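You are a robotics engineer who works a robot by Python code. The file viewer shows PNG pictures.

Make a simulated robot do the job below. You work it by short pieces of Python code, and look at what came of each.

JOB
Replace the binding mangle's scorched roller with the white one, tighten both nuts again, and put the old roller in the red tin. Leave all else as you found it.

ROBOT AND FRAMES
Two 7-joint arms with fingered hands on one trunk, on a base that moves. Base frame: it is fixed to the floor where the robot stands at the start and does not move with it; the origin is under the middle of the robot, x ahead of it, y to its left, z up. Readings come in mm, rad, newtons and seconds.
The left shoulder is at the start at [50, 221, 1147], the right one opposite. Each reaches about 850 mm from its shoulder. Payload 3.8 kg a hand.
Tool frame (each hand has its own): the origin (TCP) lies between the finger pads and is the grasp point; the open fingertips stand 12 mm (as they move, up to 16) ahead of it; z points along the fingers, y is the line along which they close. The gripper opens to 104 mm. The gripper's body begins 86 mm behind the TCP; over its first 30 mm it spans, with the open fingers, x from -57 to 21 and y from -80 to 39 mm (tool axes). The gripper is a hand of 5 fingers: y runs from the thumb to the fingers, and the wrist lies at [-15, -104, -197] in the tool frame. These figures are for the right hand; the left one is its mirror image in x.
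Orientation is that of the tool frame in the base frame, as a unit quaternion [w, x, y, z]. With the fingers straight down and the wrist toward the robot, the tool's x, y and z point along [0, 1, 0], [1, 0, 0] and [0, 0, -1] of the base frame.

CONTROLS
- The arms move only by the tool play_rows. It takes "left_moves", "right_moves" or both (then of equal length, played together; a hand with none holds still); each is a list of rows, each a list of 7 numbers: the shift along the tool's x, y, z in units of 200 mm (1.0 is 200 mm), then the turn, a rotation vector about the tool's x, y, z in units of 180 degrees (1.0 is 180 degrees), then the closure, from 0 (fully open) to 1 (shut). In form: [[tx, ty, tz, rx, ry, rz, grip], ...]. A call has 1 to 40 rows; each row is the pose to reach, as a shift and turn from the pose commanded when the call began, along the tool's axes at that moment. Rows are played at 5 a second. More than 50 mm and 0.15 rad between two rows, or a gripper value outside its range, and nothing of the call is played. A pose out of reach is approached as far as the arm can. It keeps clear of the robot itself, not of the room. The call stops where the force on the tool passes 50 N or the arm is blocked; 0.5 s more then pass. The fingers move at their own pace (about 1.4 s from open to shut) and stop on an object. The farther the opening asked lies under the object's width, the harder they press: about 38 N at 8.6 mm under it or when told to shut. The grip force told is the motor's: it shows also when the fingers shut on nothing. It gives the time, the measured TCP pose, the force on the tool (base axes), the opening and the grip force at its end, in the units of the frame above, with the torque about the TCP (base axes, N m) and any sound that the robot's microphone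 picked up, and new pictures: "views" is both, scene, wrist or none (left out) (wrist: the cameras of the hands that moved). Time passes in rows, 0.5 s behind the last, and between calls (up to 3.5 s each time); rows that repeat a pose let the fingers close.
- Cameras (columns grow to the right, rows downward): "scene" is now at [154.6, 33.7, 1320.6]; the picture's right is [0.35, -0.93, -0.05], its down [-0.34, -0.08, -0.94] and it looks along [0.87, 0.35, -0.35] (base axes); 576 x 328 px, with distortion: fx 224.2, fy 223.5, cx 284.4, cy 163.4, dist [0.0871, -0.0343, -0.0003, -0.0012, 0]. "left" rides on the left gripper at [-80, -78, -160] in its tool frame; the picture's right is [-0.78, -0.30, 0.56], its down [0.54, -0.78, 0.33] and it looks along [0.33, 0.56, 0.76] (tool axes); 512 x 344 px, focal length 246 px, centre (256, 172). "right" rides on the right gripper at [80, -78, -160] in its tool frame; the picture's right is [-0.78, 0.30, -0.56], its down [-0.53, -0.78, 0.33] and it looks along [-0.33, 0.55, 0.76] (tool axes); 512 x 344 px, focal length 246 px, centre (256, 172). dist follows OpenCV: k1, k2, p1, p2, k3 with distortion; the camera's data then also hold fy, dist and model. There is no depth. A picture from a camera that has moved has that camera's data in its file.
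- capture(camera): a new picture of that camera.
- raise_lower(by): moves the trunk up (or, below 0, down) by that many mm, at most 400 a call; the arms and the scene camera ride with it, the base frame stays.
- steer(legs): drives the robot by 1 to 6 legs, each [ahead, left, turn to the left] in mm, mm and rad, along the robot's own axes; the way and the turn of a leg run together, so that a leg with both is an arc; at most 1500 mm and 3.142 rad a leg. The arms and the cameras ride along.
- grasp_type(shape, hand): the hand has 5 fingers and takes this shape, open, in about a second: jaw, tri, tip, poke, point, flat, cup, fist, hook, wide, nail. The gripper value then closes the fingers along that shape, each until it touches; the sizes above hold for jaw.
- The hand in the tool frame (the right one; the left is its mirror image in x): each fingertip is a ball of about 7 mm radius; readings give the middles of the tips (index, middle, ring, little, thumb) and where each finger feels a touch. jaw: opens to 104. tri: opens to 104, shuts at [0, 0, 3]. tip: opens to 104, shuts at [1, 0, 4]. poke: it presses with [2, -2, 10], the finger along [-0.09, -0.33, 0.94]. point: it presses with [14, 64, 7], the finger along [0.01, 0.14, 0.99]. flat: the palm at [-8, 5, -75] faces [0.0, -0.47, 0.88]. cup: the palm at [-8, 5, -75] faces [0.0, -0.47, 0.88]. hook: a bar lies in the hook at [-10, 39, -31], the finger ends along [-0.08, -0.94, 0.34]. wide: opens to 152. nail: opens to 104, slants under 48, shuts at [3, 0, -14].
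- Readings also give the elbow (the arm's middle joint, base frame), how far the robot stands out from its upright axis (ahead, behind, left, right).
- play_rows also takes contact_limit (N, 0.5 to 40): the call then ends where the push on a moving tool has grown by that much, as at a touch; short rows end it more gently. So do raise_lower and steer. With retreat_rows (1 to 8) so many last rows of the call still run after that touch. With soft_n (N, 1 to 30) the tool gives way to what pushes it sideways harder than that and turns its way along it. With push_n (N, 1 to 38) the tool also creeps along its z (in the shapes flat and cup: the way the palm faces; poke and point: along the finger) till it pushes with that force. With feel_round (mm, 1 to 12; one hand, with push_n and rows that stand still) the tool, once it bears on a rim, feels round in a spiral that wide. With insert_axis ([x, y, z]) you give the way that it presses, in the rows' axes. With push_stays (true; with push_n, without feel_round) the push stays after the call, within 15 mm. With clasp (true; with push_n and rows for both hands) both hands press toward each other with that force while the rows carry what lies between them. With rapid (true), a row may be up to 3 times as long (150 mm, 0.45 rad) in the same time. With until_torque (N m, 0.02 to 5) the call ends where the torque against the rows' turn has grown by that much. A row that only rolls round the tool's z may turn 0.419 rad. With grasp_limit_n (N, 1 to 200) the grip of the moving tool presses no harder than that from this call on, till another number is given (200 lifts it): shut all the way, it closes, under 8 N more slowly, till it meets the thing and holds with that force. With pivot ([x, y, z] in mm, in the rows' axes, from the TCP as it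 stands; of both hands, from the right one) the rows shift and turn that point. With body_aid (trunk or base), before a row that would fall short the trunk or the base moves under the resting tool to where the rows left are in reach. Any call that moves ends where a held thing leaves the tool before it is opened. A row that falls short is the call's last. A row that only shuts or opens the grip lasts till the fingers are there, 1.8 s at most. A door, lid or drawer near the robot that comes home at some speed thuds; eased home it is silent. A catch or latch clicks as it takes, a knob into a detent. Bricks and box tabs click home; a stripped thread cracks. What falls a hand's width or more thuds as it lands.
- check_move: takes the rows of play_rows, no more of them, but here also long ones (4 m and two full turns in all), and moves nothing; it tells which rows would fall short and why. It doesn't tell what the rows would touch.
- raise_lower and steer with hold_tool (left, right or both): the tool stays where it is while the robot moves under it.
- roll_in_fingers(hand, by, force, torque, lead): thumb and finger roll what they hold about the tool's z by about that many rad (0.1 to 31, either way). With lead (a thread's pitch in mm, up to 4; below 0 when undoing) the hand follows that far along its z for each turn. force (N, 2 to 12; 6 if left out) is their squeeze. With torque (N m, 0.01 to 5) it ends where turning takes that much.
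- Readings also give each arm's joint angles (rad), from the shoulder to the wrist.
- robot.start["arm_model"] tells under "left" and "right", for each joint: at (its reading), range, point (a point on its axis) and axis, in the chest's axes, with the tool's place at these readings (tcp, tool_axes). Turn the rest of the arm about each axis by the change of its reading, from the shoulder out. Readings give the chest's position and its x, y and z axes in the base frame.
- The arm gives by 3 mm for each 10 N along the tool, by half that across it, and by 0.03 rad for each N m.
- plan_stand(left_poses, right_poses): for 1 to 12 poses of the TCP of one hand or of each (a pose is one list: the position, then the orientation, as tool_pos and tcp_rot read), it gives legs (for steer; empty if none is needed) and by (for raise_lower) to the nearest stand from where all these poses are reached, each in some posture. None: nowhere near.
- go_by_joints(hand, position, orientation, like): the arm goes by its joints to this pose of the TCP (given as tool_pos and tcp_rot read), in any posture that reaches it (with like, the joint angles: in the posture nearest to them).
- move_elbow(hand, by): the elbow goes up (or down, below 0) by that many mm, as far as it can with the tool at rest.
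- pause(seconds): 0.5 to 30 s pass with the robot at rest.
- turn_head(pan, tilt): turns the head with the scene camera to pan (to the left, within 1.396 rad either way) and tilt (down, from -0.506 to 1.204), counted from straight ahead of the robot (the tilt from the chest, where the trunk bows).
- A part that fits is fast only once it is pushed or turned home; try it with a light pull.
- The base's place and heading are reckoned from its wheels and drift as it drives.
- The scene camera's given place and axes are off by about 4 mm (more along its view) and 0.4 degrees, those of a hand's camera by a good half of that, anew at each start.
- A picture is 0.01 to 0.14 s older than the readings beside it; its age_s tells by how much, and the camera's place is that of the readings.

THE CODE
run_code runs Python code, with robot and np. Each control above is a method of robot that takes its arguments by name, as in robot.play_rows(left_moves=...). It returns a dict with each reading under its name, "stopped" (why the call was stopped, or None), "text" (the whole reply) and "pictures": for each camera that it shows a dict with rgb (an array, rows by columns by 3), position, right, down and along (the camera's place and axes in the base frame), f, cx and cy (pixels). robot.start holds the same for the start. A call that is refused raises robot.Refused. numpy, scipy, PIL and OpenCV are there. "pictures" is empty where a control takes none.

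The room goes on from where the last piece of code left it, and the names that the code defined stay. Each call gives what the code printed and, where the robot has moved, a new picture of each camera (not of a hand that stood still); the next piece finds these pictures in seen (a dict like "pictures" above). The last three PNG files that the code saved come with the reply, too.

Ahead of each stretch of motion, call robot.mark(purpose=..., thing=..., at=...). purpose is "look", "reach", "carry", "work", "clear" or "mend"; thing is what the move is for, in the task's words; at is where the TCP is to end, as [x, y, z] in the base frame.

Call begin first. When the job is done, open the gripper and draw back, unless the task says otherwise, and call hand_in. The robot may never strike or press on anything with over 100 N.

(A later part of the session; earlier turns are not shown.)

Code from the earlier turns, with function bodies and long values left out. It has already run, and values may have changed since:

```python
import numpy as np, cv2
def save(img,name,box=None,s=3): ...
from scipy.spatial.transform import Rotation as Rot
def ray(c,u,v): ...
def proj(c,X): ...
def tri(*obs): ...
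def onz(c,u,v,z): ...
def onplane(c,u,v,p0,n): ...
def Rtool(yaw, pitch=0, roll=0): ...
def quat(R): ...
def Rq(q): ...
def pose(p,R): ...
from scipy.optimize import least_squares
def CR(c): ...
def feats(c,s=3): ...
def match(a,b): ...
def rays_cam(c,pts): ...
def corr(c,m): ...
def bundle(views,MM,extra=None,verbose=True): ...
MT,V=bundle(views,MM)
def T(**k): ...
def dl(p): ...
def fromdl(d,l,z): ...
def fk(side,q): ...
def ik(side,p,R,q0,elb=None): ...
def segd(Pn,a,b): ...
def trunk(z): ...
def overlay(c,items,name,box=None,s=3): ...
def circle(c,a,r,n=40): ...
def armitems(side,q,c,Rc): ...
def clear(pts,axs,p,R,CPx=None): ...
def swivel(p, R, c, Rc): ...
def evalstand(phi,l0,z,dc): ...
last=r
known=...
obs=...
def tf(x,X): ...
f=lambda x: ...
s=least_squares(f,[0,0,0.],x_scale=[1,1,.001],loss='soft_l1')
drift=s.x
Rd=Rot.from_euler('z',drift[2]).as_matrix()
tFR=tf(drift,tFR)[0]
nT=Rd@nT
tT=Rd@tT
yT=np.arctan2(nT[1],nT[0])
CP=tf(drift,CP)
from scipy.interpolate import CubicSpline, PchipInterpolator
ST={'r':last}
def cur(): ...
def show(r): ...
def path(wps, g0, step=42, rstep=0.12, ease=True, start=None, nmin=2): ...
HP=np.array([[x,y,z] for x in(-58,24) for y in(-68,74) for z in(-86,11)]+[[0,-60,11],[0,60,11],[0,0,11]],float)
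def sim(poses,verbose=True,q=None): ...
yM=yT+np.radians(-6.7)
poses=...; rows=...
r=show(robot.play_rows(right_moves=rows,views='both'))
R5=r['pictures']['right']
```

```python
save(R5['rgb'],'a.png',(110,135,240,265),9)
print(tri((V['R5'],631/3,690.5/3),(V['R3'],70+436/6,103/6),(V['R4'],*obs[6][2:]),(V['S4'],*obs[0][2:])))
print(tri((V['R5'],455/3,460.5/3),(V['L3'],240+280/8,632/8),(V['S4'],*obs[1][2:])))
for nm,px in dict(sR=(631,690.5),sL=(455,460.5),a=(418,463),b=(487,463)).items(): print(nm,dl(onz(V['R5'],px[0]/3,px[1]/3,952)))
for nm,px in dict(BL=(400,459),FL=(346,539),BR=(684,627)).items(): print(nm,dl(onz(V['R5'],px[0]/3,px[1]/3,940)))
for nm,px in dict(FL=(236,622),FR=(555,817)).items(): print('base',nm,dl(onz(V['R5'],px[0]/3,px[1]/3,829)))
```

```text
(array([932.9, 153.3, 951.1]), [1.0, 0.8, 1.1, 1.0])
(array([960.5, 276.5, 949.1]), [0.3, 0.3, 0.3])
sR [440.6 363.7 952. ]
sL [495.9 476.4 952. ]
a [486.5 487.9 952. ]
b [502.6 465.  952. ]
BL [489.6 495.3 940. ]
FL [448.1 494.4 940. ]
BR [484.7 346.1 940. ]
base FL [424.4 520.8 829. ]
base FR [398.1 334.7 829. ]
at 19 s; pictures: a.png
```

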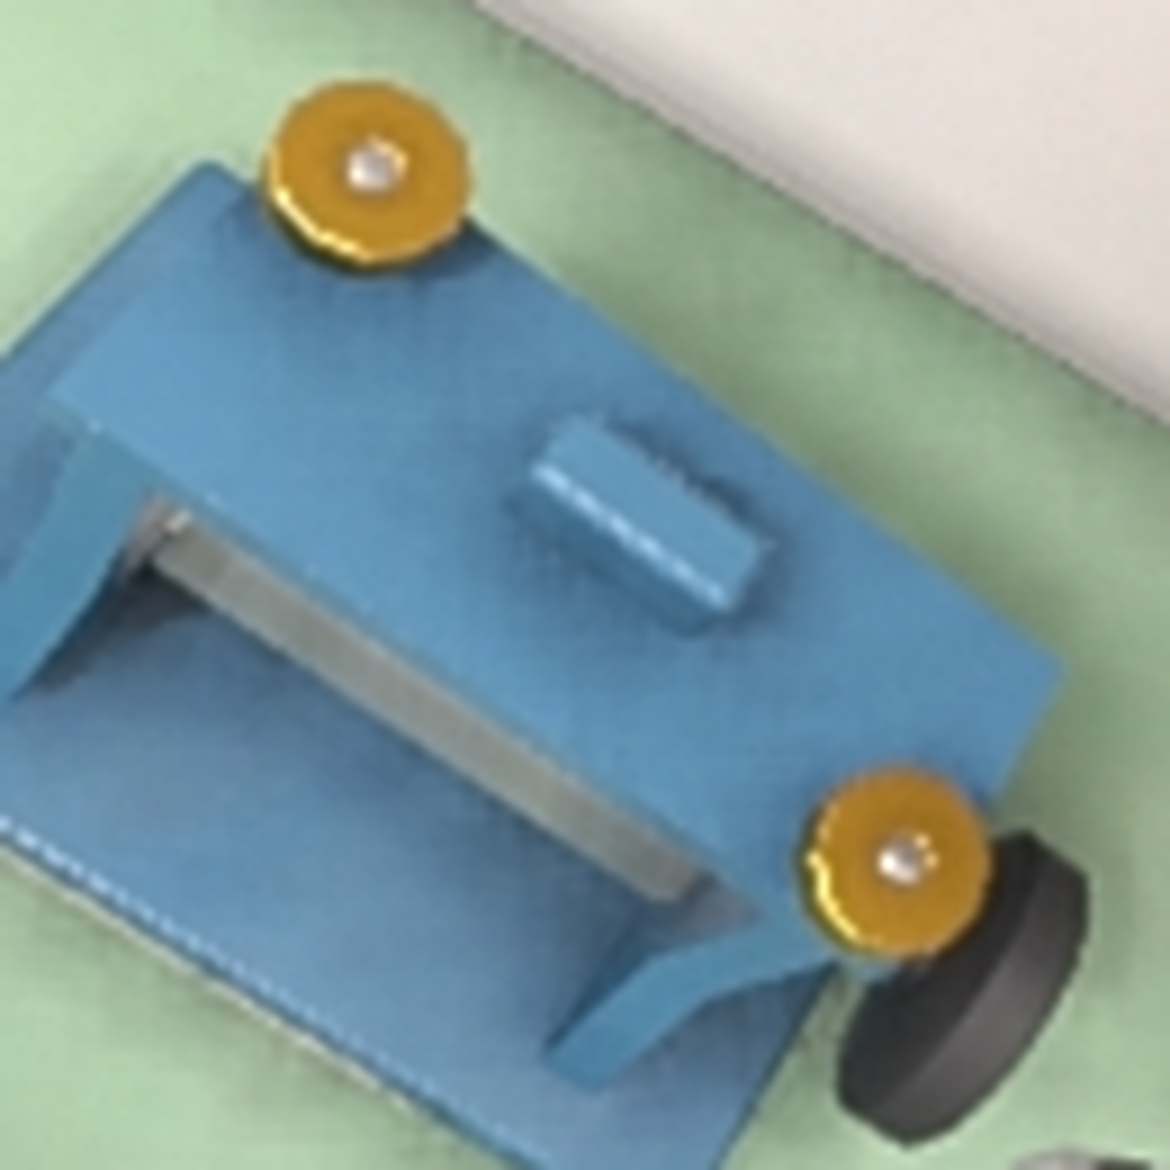

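```python
r=show(robot.grasp_type(shape='tip',hand='right'))
rows,poses=path([(fromdl(438,365,1025),Rtool(yM),.45),(fromdl(440,364,980),Rtool(yM),.52)],0)
r=show(robot.play_rows(right_moves=rows,views='both'))
R6=r['pictures']['right'];V['R6']=corr(R6,MT['R'])
save(R6['rgb'],'a.png',None,3)
```

```text
t 20.0 stopped None | tcp [903.0, 172.2, 1101.0] dl [415.7, 389.6, 1101.0] rot(d,l,z) deg [0.0, 0.0, -1.9]
   F [0.1, 0.4, -0.1] M [-0.02, -0.01, -0.04] w 91.7 gf 0.0 q [1.26, 1.412, -1.141, 1.597, 0.958, -1.34, 1.079] elbow [108.6, 119.2, 1266.4]
    right_fingertips: [[-0.2, 59.1, 1.4], [-9.4, -3.1, -41.9], [-25.7, -7.0, -53.1], [-36.3, -9.5, -57.7], [-0.1, -59.5, 1.7]]
t 22.3 stopped None | tcp [932.2, 155.2, 980.2] dl [439.7, 365.8, 980.2] rot(d,l,z) deg [-0.0, -0.2, -6.6]
   F [0.6, 0.2, 0.0] M [0.05, 0.01, -0.02] w 50.1 gf 0.0 q [1.058, 1.36, -1.227, 1.447, 0.859, -1.089, 1.244] elbow [113.1, 127.5, 1245.3]
    right_fingertips: [[-0.5, 31.7, 3.9], [-8.0, -4.7, -47.6], [-24.7, -7.0, -55.3], [-35.6, -8.6, -61.6], [-0.1, -32.8, 3.1]]
    right joints allow a turn about the tool's z of: [1.396, -1.745]
at 22 s; pictures: scene, right, a.png
```

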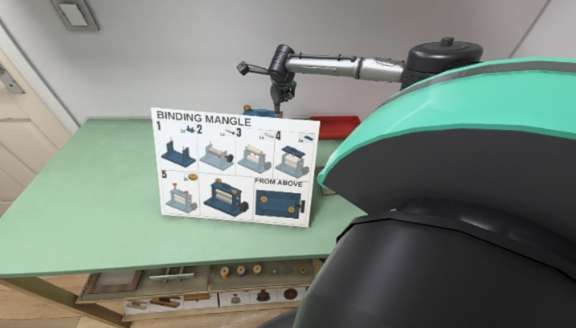

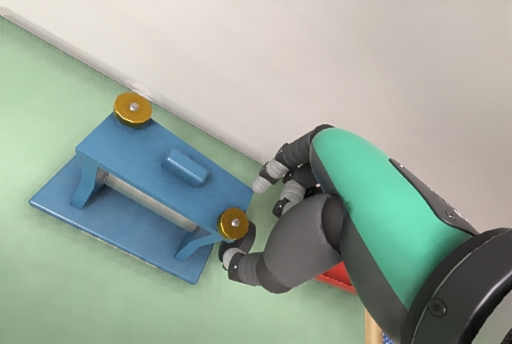

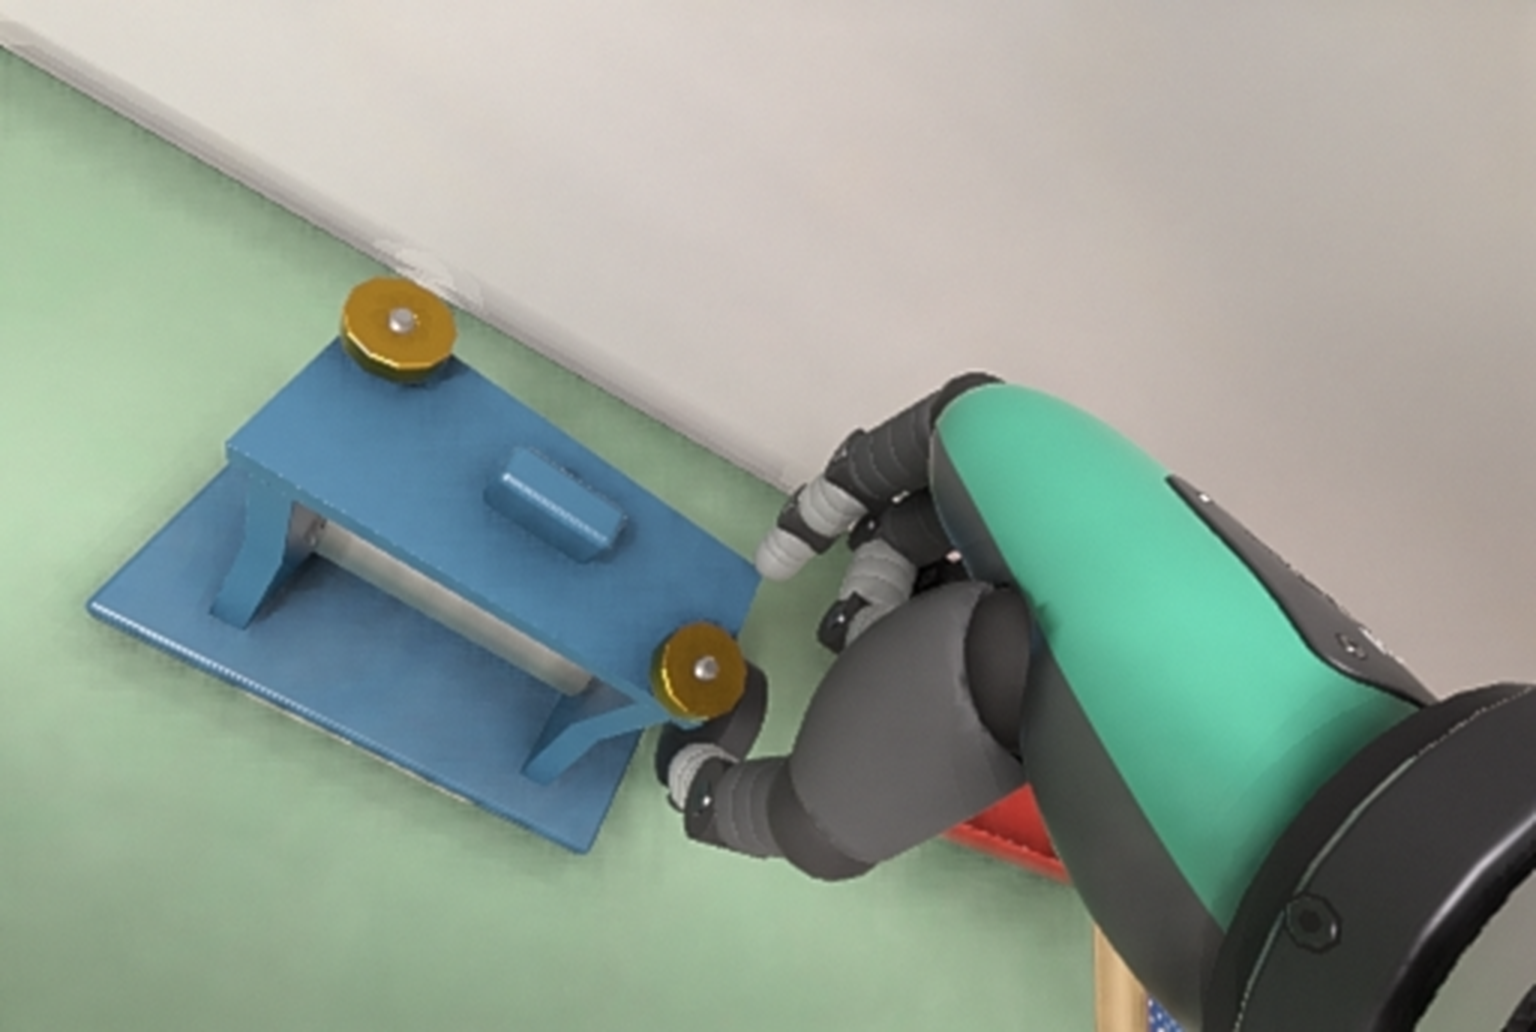

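```python
p,R=cur();tips=np.array(ST['r']['right_fingertips'])
def tipitems(r,c):
    p=np.array(r['right_tool_pos']);R=Rq(r['right_tcp_rot']);out=[]
    for t in np.array(r['right_fingertips'])[[0,1,4]]:
        X=p+R@t;out+=[(X,'red'),(circle(X,X-c['position'],7),'red','line')]
    return out
overlay(V['R6'],tipitems(ST['r'],V['R6']),'a.png',(200,160,300,290),9)
save(R6['rgb'],'b.png',(65,85,225,205),8)
```

```text
at 22 s; pictures: a.png, b.png
```

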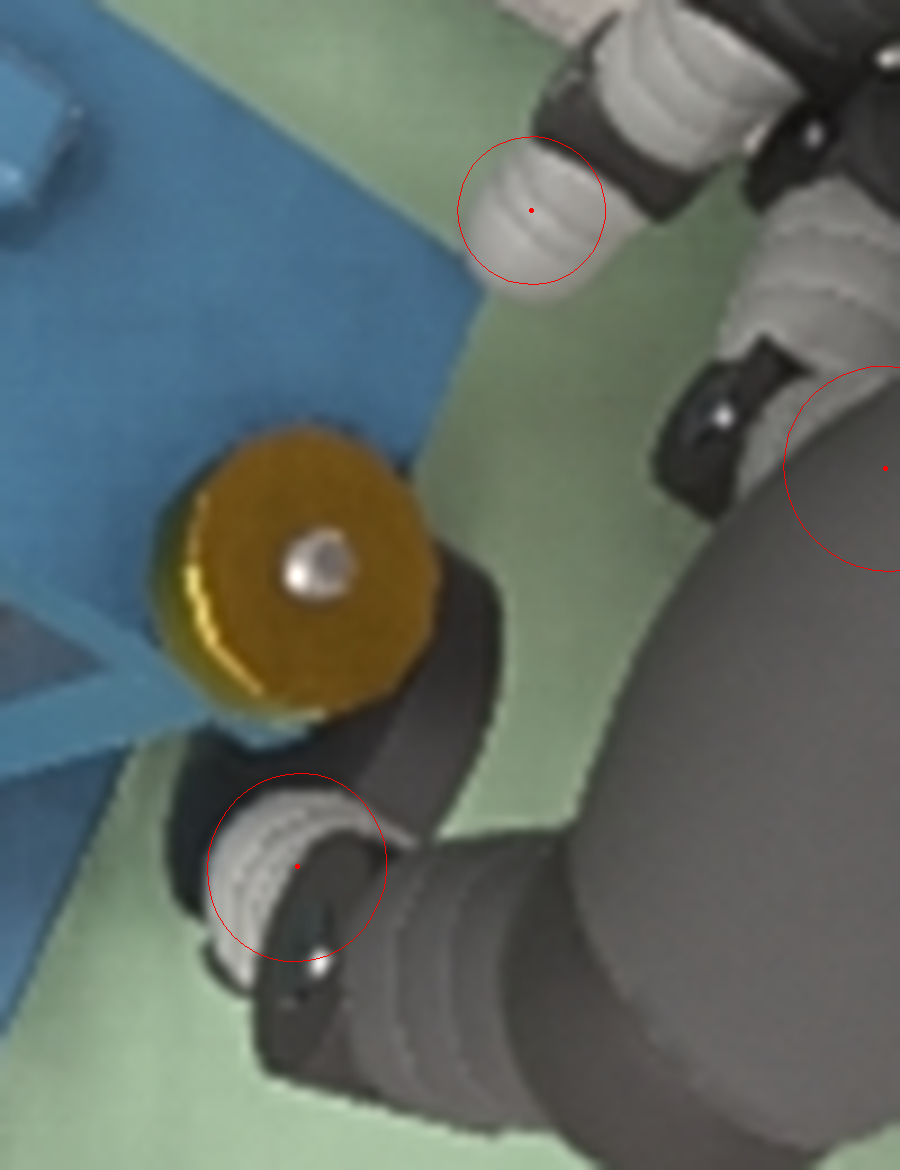

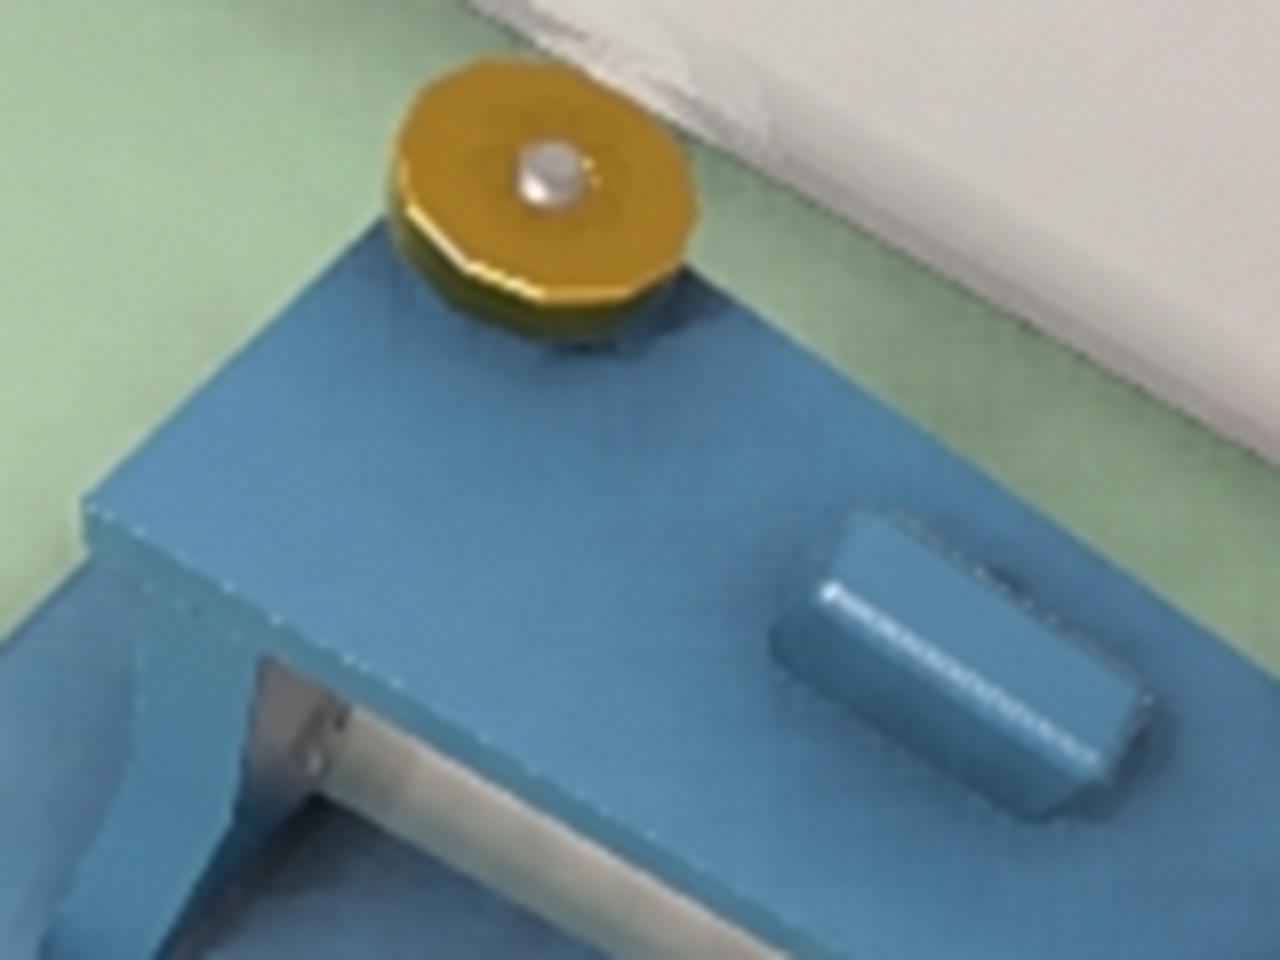

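```python
def TD(**k):
    X,e=T(**k);return dl(X).tolist(),e
p5=lambda u,v:(110+u/9,135+v/9)
p6a=lambda u,v:(200+u/9,160+v/9)
p6b=lambda u,v:(65+u/8,85+v/8)
print('studR',TD(R5=p5(905,858),R6=p6a(328,560)),TD(R5=p5(905,858),R6=p6a(328,560),R4=obs[6][2:],R3=(70+436/6,100/6),S4=obs[0][2:]))
print('studL',TD(R5=p5(375,163),R6=p6b(553,163)),TD(R5=p5(375,163),R6=p6b(553,163),S4=obs[1][2:],L3=(240+280/8,632/8)))
print('nutR top',TD(R5=p5(899,861),R6=p6a(312,570)))
print('nutL top',TD(R5=p5(370,172),R6=p6b(547,180)))
print('plate FL',TD(R5=p5(45,392),R6=p6b(80,500)))
print('plate BR',TD(R5=p5(1068,660),R6=p6a(492,277)))
print('rib FL',TD(R5=p5(537,470),R6=p6b(826,592)))
print('rib BR',TD(R5=p5(768,545),R6=p6b(1147,700)))
print('rib FR',TD(R5=p5(728,606),R6=p6b(1100,770)))
print('rib BL',TD(R5=p5(578,415),R6=p6b(868,512)))
print('base FL',TD(R5=(236/3,622/3),R6=(88/3,604/3)),'FR',TD(R5=(555/3,817/3),R6=(586/3,850/3)))
```

```text
studR ([436.4, 367.3, 963.9], [0.3, 0.3]) ([439.6, 363.6, 952.3], [0.9, 1.9, 0.5, 1.1, 1.7])
studL ([498.8, 476.3, 947.9], [0.6, 0.6]) ([498.6, 476.3, 948.2], [0.6, 0.5, 0.3, 0.5])
nutR top ([437.2, 366.1, 958.4], [0.5, 0.5])
nutL top ([498.7, 476.3, 944.9], [0.5, 0.5])
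plate FL ([454.4, 496.4, 925.1], [0.3, 0.3])
plate BR ([486.9, 343.2, 936.1], [1.3, 1.3])
rib FL ([469.8, 434.7, 945.5], [0.9, 0.9])
rib BR ([475.4, 399.4, 946.7], [1.2, 1.2])
rib FR ([461.2, 403.1, 954.1], [0.6, 0.6])
rib BL ([479.0, 434.2, 948.6], [0.4, 0.4])
base FL ([425.5, 521.5, 823.6], [0.0, 0.0]) FR ([395.7, 339.9, 844.5], [0.5, 0.5])
at 22 s; pictures: none, as the robot has not moved
```

```python
par0=dict(d=468,l=420,yaw=-6.7,zp=936,a=74,b=27,su=22,sv=60,zs=950,zn=947,ra=18,rb=6,zr=948,bu=55,bv=94,zb=828)
PN=list(par0)
def mpt(m,u,v,z):
    y=np.radians(m['yaw']);return fromdl(m['d']+u*np.cos(y)-v*np.sin(y),m['l']+u*np.sin(y)+v*np.cos(y),z)
def mpts(m):
    return dict(sR=mpt(m,-m['su'],-m['sv'],m['zs']),sL=mpt(m,m['su'],m['sv'],m['zs']),nR=mpt(m,-m['su'],-m['sv'],m['zn']),nL=mpt(m,m['su'],m['sv'],m['zn']),
      pFL=mpt(m,-m['b'],m['a'],m['zp']),pBR=mpt(m,m['b'],-m['a'],m['zp']),pBL=mpt(m,m['b'],m['a'],m['zp']),
      rFL=mpt(m,-m['rb'],m['ra'],m['zr']),rBR=mpt(m,m['rb'],-m['ra'],m['zr']),rFR=mpt(m,-m['rb'],-m['ra'],m['zr']),rBL=mpt(m,m['rb'],m['ra'],m['zr']),
      bFL=mpt(m,-m['bu'],m['bv'],m['zb']),bFR=mpt(m,-m['bu'],-m['bv'],m['zb']))
OB=[('R5','sR',p5(905,858),.3),('R6','sR',p6a(328,560),.3),('R4','sR',obs[6][2:],.6),('R3','sR',(70+436/6,100/6),.6),('S4','sR',obs[0][2:],.7),('L3','nR',(240+572/8,450/8),.6),
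('R5','sL',p5(375,163),.3),('R6','sL',p6b(553,163),.3),('S4','sL',obs[1][2:],.7),('L3','nL',(240+281/8,634/8),.6),
('R5','nR',p5(899,861),.3),('R6','nR',p6a(312,570),.3),('R5','nL',p5(370,172),.3),('R6','nL',p6b(547,180),.3),
('R5','pFL',p5(45,392),.5),('R6','pFL',p6b(78,500),.4),('R5','pBR',p5(1068,660),.4),('R6','pBR',p6a(492,277),.4),('R5','pBL',p5(208,155),.4),('R3','pBR',(70+507/6,92/6),.7),('L3','pBR',(240+548/8,396/8),.7),('S4','pBR',(150+801/6,110+146/6),.7),
('R5','rFL',p5(537,470),.6),('R6','rFL',p6b(826,592),.6),('R5','rBR',p5(768,545),.6),('R6','rBR',p6b(1147,700),.6),('R5','rFR',p5(728,606),.6),('R6','rFR',p6b(1100,770),.6),('R5','rBL',p5(578,415),.6),('R6','rBL',p6b(868,512),.6),
('R5','bFL',(236/3,622/3),.6),('R6','bFL',(88/3,604/3),.6),('R5','bFR',(555/3,817/3),.6),('R6','bFR',(586/3,850/3),.6)]
def fitm(OB):
    vs=sorted({o[0] for o in OB});n=len(PN)
    def un(x):
        m=dict(zip(PN,x[:n]));mo=x[n:n+6]*np.r_[[.0017]*3,1,1,1.5]
        W={v:corr(V[v],(mo if v[0]=='R' else 0)+x[n+6+6*i:n+12+6*i]*np.r_[[.0013]*3,[.8]*3]) for i,v in enumerate(vs)}
        return m,W,mo
    def f(x):
        m,W,_=un(x);P_=mpts(m)
        return np.r_[np.concatenate([(proj(W[v],P_[k])[0]-px)/s for v,k,px,s in OB]),x[n:],(m['zb']-828)/4]
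    s=least_squares(f,np.r_[list(par0.values()),np.zeros(6+6*len(vs))],loss='soft_l1');m,W,mo=un(s.x)
    sd=np.sqrt(np.diag(np.linalg.inv(s.jac.T@s.jac)))
    print('cost',round(s.cost,1),{k:(round(float(m[k]),1),round(float(sd[i]),1)) for i,k in enumerate(PN)},np.degrees(mo[:3]).round(2),mo[3:].round(1))
    return m,W
M,W=fitm(OB);MP=mpts(M);print({k:dl(v).tolist() for k,v in MP.items()})
def mitems(m,rn=13.5):
    P_=mpts(m);it=[]
    for k in ('nR','nL'):
        it+=[(circle(P_[k],[0,0,1],rn),'red','line'),(circle(P_[k]-[0,0,m['zn']-m['zp']],[0,0,1],rn),'lime','line')]
    for z in (m['zp'],m['zp']-6): it.append(([mpt(m,u*m['b'],v*m['a'],z) for u,v in((1,1),(1,-1),(-1,-1),(-1,1),(1,1))],'yellow','line'))
    for z in (m['zp'],m['zr']): it.append(([mpt(m,u*m['rb'],v*m['ra'],z) for u,v in((1,1),(1,-1),(-1,-1),(-1,1),(1,1))],'white','line'))
    return it
overlay(W['R6'],mitems(M),'a.png',(65,85,275,255),7)
```

```text
cost 50.4 {'d': (467.6, 1.6), 'l': (419.4, 1.0), 'yaw': (-8.0, 0.3), 'zp': (936.1, 1.9), 'a': (72.4, 0.6), 'b': (28.0, 0.5), 'su': (19.7, 0.3), 'sv': (60.0, 0.4), 'zs': (952.6, 1.8), 'zn': (949.5, 1.8), 'ra': (16.5, 0.3), 'rb': (5.2, 0.3), 'zr': (955.3, 1.9), 'bu': (57.5, 1.0), 'bv': (94.2, 1.0), 'zb': (828.0, 3.6)} [-0.03  0.04  0.  ] [-0.3  0.1  0.1]
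{'sR': [439.7, 362.8, 952.6], 'sL': [495.4, 476.1, 952.6], 'nR': [439.7, 362.8, 949.5], 'nL': [495.4, 476.1, 949.5], 'pFL': [449.9, 495.0, 936.1], 'pBR': [485.3, 343.9, 936.1], 'pBL': [505.4, 487.2, 936.1], 'rFL': [464.7, 436.5, 955.3], 'rBR': [470.4, 402.3, 955.3], 'rFR': [460.1, 403.8, 955.3], 'rBL': [475.0, 435.1, 955.3], 'bFL': [423.7, 520.7, 828.0], 'bFR': [397.5, 334.1, 828.0]}
at 22 s; pictures: a.png
```

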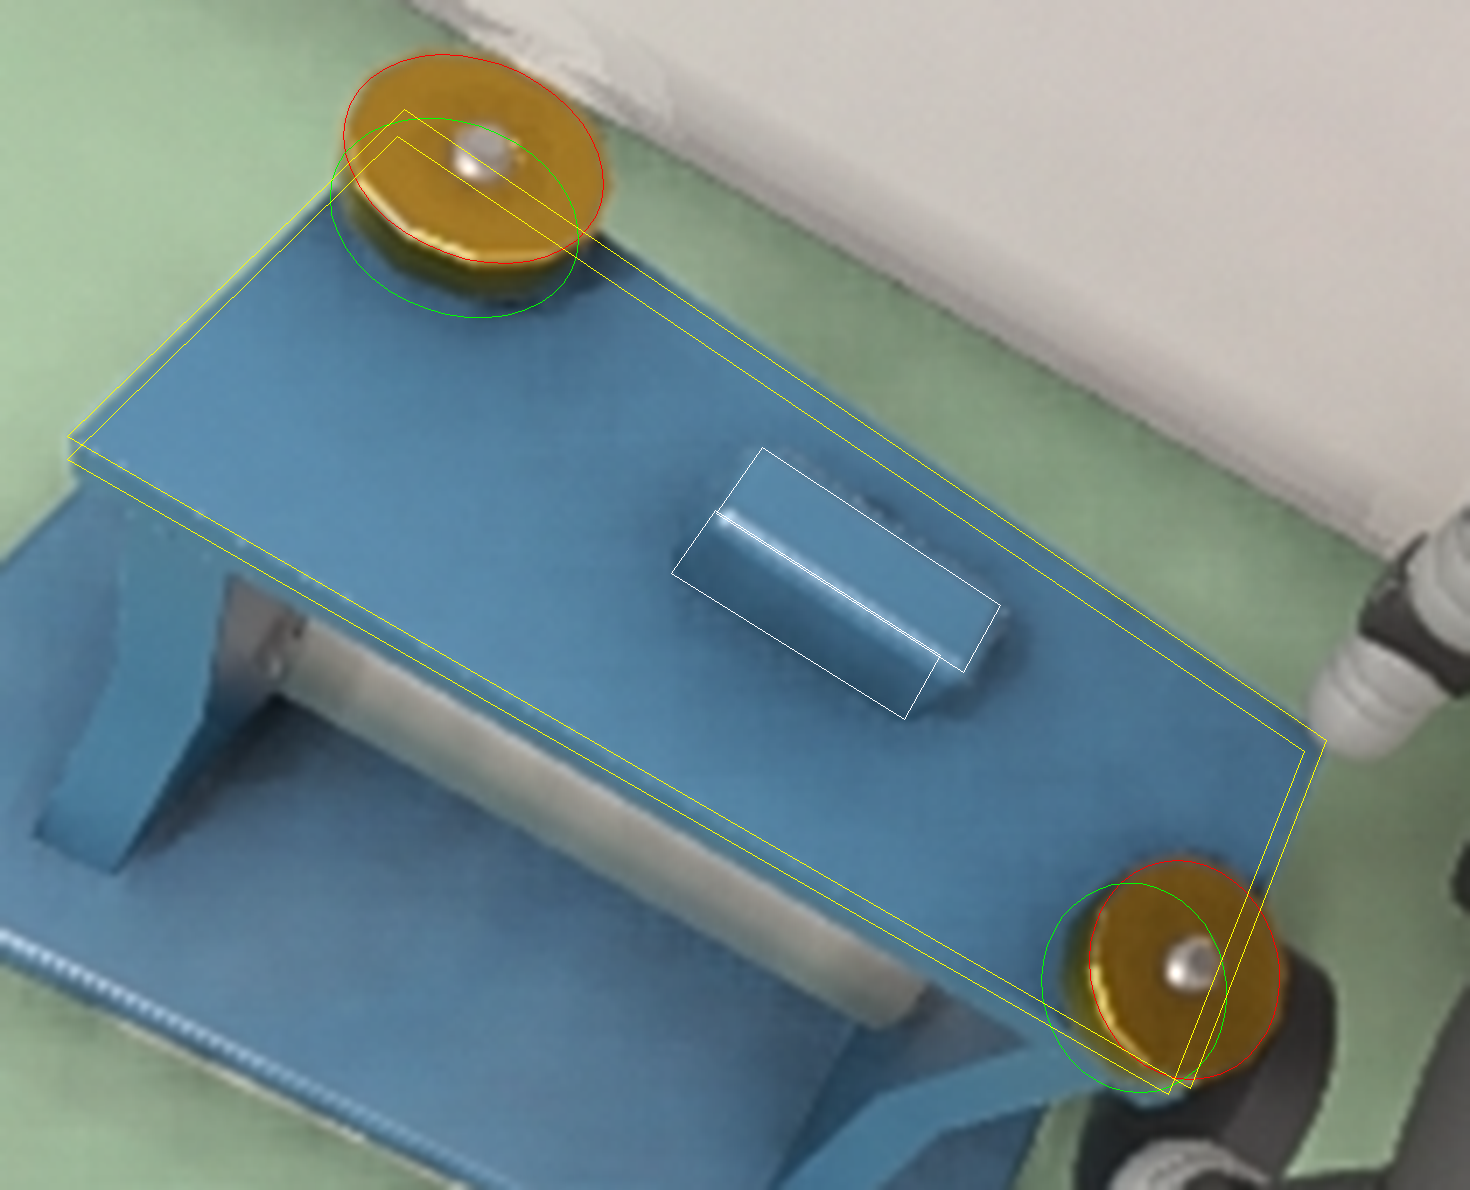

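```python
yM=yT+np.radians(-8);RM=Rtool(yM)
def lin(targets,grips,Rt=None):
    p0,R0_=cur();rv=np.zeros(3) if Rt is None else Rot.from_matrix(R0_.T@Rt).as_rotvec()/np.pi
    if np.isscalar(grips):grips=[grips]*len(targets)
    return [[float(a) for a in np.r_[R0_.T@(np.array(t)-p0)/200,rv,g]] for t,g in zip(targets,grips)]
tg=[fromdl(440.3,363.2,z) for z in (972,964,958,954.5,952.5,951,950,949,948,947,946,945,944)]
robot.mark(purpose="reach",thing="near nut",at=tg[6].tolist())
r=show(robot.play_rows(right_moves=lin(tg,[.56,.6]+[.62]*11,RM),contact_limit=2.5,views='wrist'))
R7=r['pictures']['right'];V['R7']=corr(R7,MT['R'])
overlay(V['R7'],tipitems(r,V['R7'])+mitems(M),'a.png',(190,160,310,290),9)
```

```text
t 25.1 stopped stopped in row 10 (right hand): the force on the tool changed by as much as was asked; the commanded pose now lies on the row's line, as far along as the tool got | tcp [932.8, 153.4, 950.8] dl [439.9, 364.0, 950.8] rot(d,l,z) deg [-0.0, -0.2, -8.1]
   F [0.9, 0.7, 2.4] M [0.04, -0.08, -0.04] w 36.5 gf 0.1 q [1.012, 1.325, -1.241, 1.4, 0.831, -1.045, 1.295] elbow [113.5, 135.9, 1235.4]
    right_fingertips: [[-0.3, 26.8, 4.9], [-8.7, -4.6, -46.8], [-24.7, -7.0, -55.3], [-36.0, -9.0, -62.2], [0.5, -27.7, 3.1]]
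    right_touch: [[3.4, 28.2, 12.8], -, -, -, -]
    right joints allow a turn about the tool's z of: [1.222, -1.745]
    stopped in row 10 (right hand): the force on the tool changed by as much as was asked; the commanded pose now lies on the row's line, as far along as the tool got
at 25 s; pictures: scene, right, a.png
```

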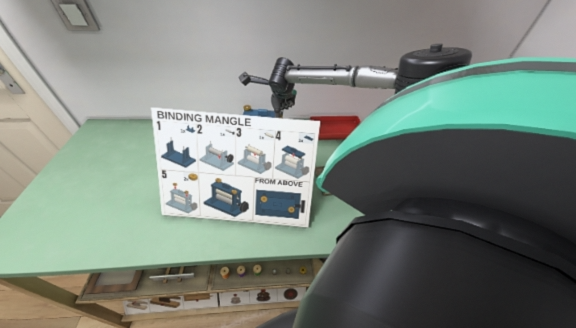

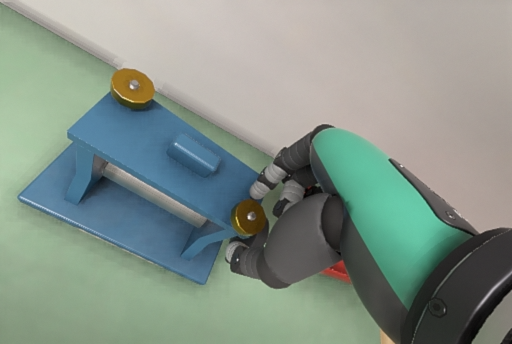

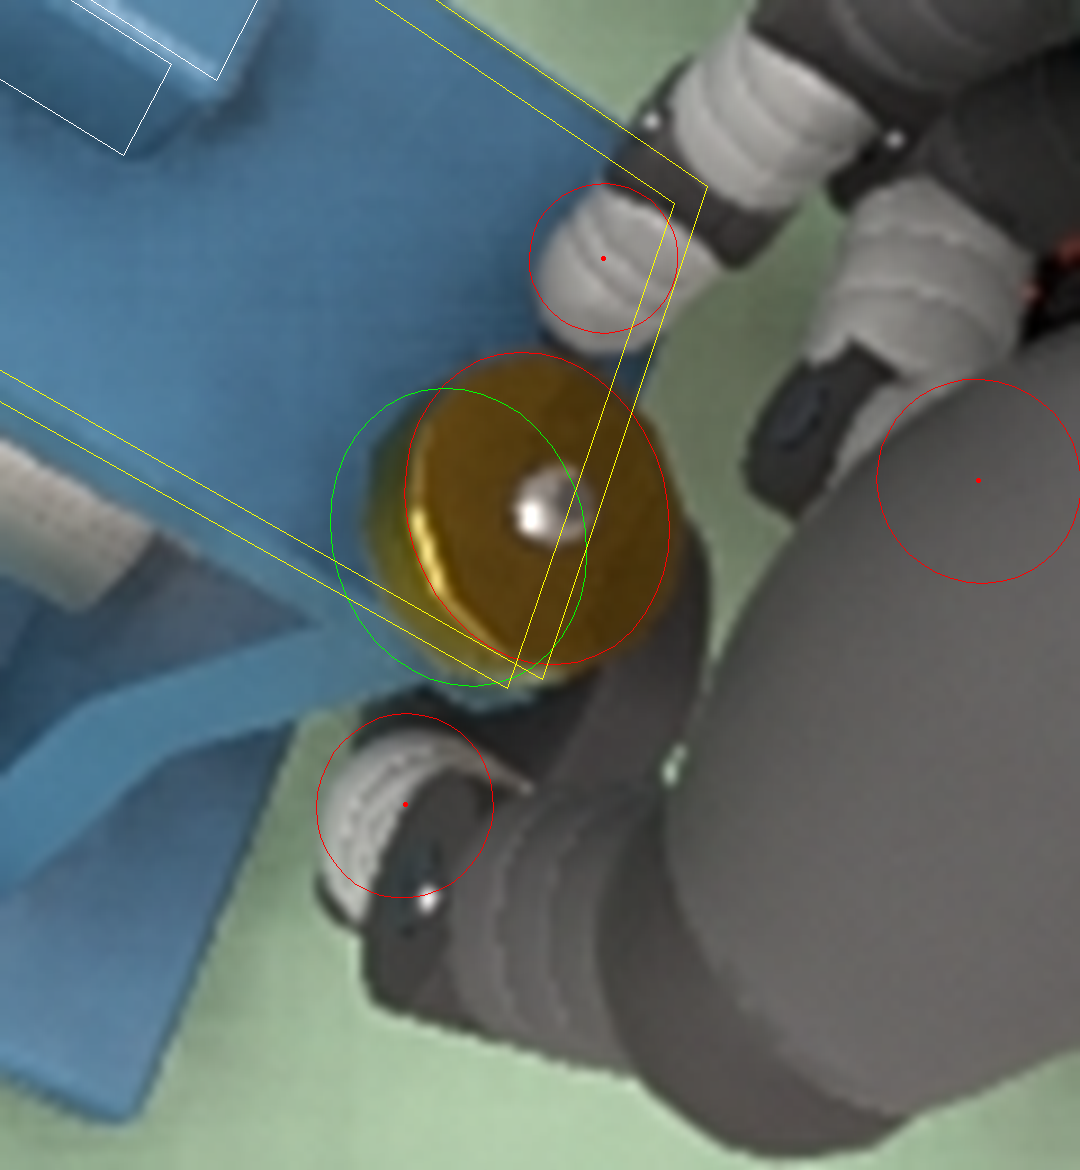

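```python
robot.mark(purpose="work",thing="unscrew the near nut",at=fromdl(440.2,363.4,953).tolist())
r=show(robot.play_rows(right_moves=lin([fromdl(440.2,363.4,952.2)],.68,RM)))
r=show(robot.roll_in_fingers(hand='right',by=-6.28,force=10,lead=-1.5))
def cap(name):
    x=robot.capture(camera='right');c=x['pictures']['right'] if 'pictures' in x else x
    V[name]=corr(c,MT['R']);return V[name]
c=cap('R8')
overlay(c,tipitems(r,c)+mitems(M)[:2],'a.png',(190,160,310,290),9)
```

```text
t 26.4 stopped None | tcp [933.7, 153.3, 950.9] dl [440.7, 363.6, 950.9] rot(d,l,z) deg [-0.2, 0.1, -7.9]
   F [1.0, 0.6, 0.0] M [-0.03, -0.03, -0.01] w 34.6 gf 0.1 q [1.012, 1.326, -1.239, 1.4, 0.834, -1.045, 1.29] elbow [116.3, 136.6, 1236.4]
    right_fingertips: [[-0.4, 23.8, 4.0], [-8.7, -4.6, -46.8], [-24.7, -7.0, -55.3], [-37.1, -7.5, -61.7], [0.2, -25.1, 3.0]]
    right joints allow a turn about the tool's z of: [1.222, -1.571]
t 69.5 stopped None | tcp [933.3, 153.1, 954.2] dl [440.3, 363.5, 954.2] rot(d,l,z) deg [0.1, 0.5, 51.6]
   F [-0.3, 0.1, -1.0] M [0.0, 0.01, -0.01] w 35.7 gf 0.1 q [0.681, 1.326, -0.801, 1.143, 1.721, -0.775, -0.454] elbow [107.3, 123.3, 1224.2]
    right_mean force: [-0.12, 0.03, -0.05]
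    right_fingertips: [[0.2, 24.3, 3.8], [-8.7, -4.6, -46.8], [-25.2, -6.4, -55.8], [-35.9, -7.2, -62.4], [0.2, -25.1, 3.0]]
    fingers rolled: -6.283
    strokes: 4
at 70 s; pictures: scene, right, a.png
```

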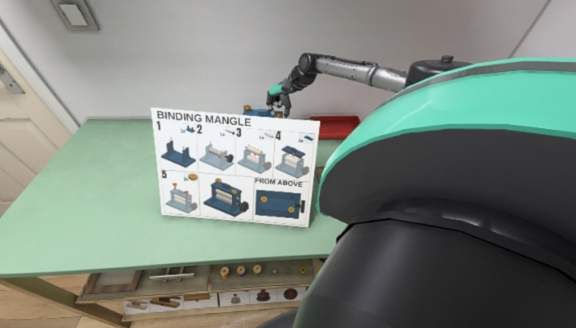

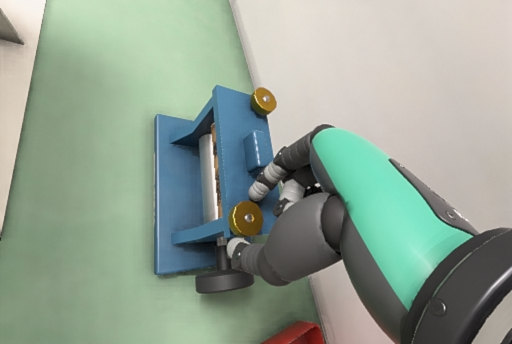

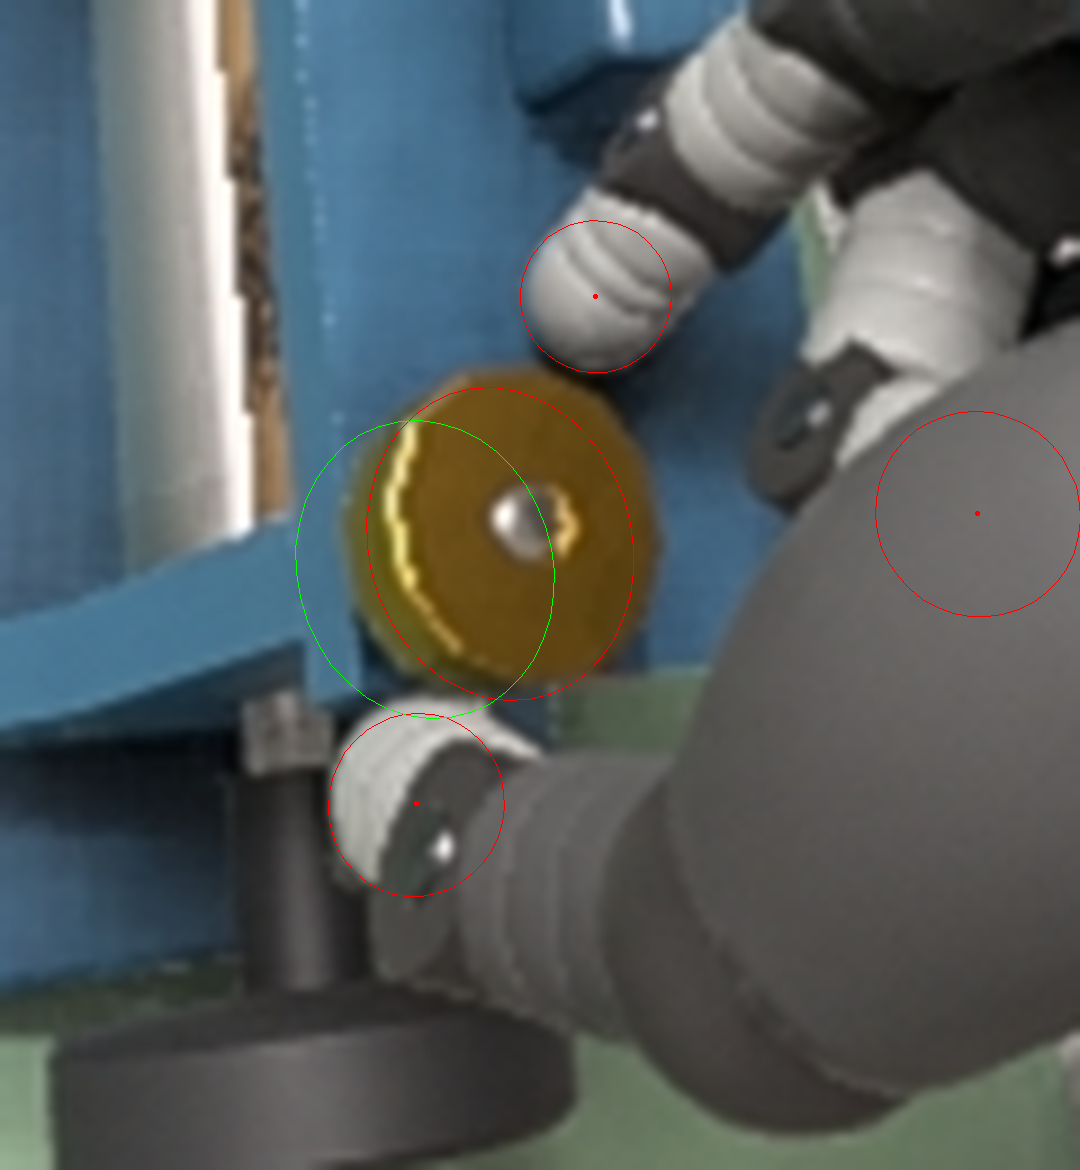

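```python
save(V['R8']['rgb'],'a.png',(145,75,305,205),8)
save(V['R8']['rgb'],'b.png',(145,190,305,300),8)
save(V['R7']['rgb'],'c.png',(60,60,230,190),8)
```

```text
at 70 s; pictures: a.png, b.png, c.png
```

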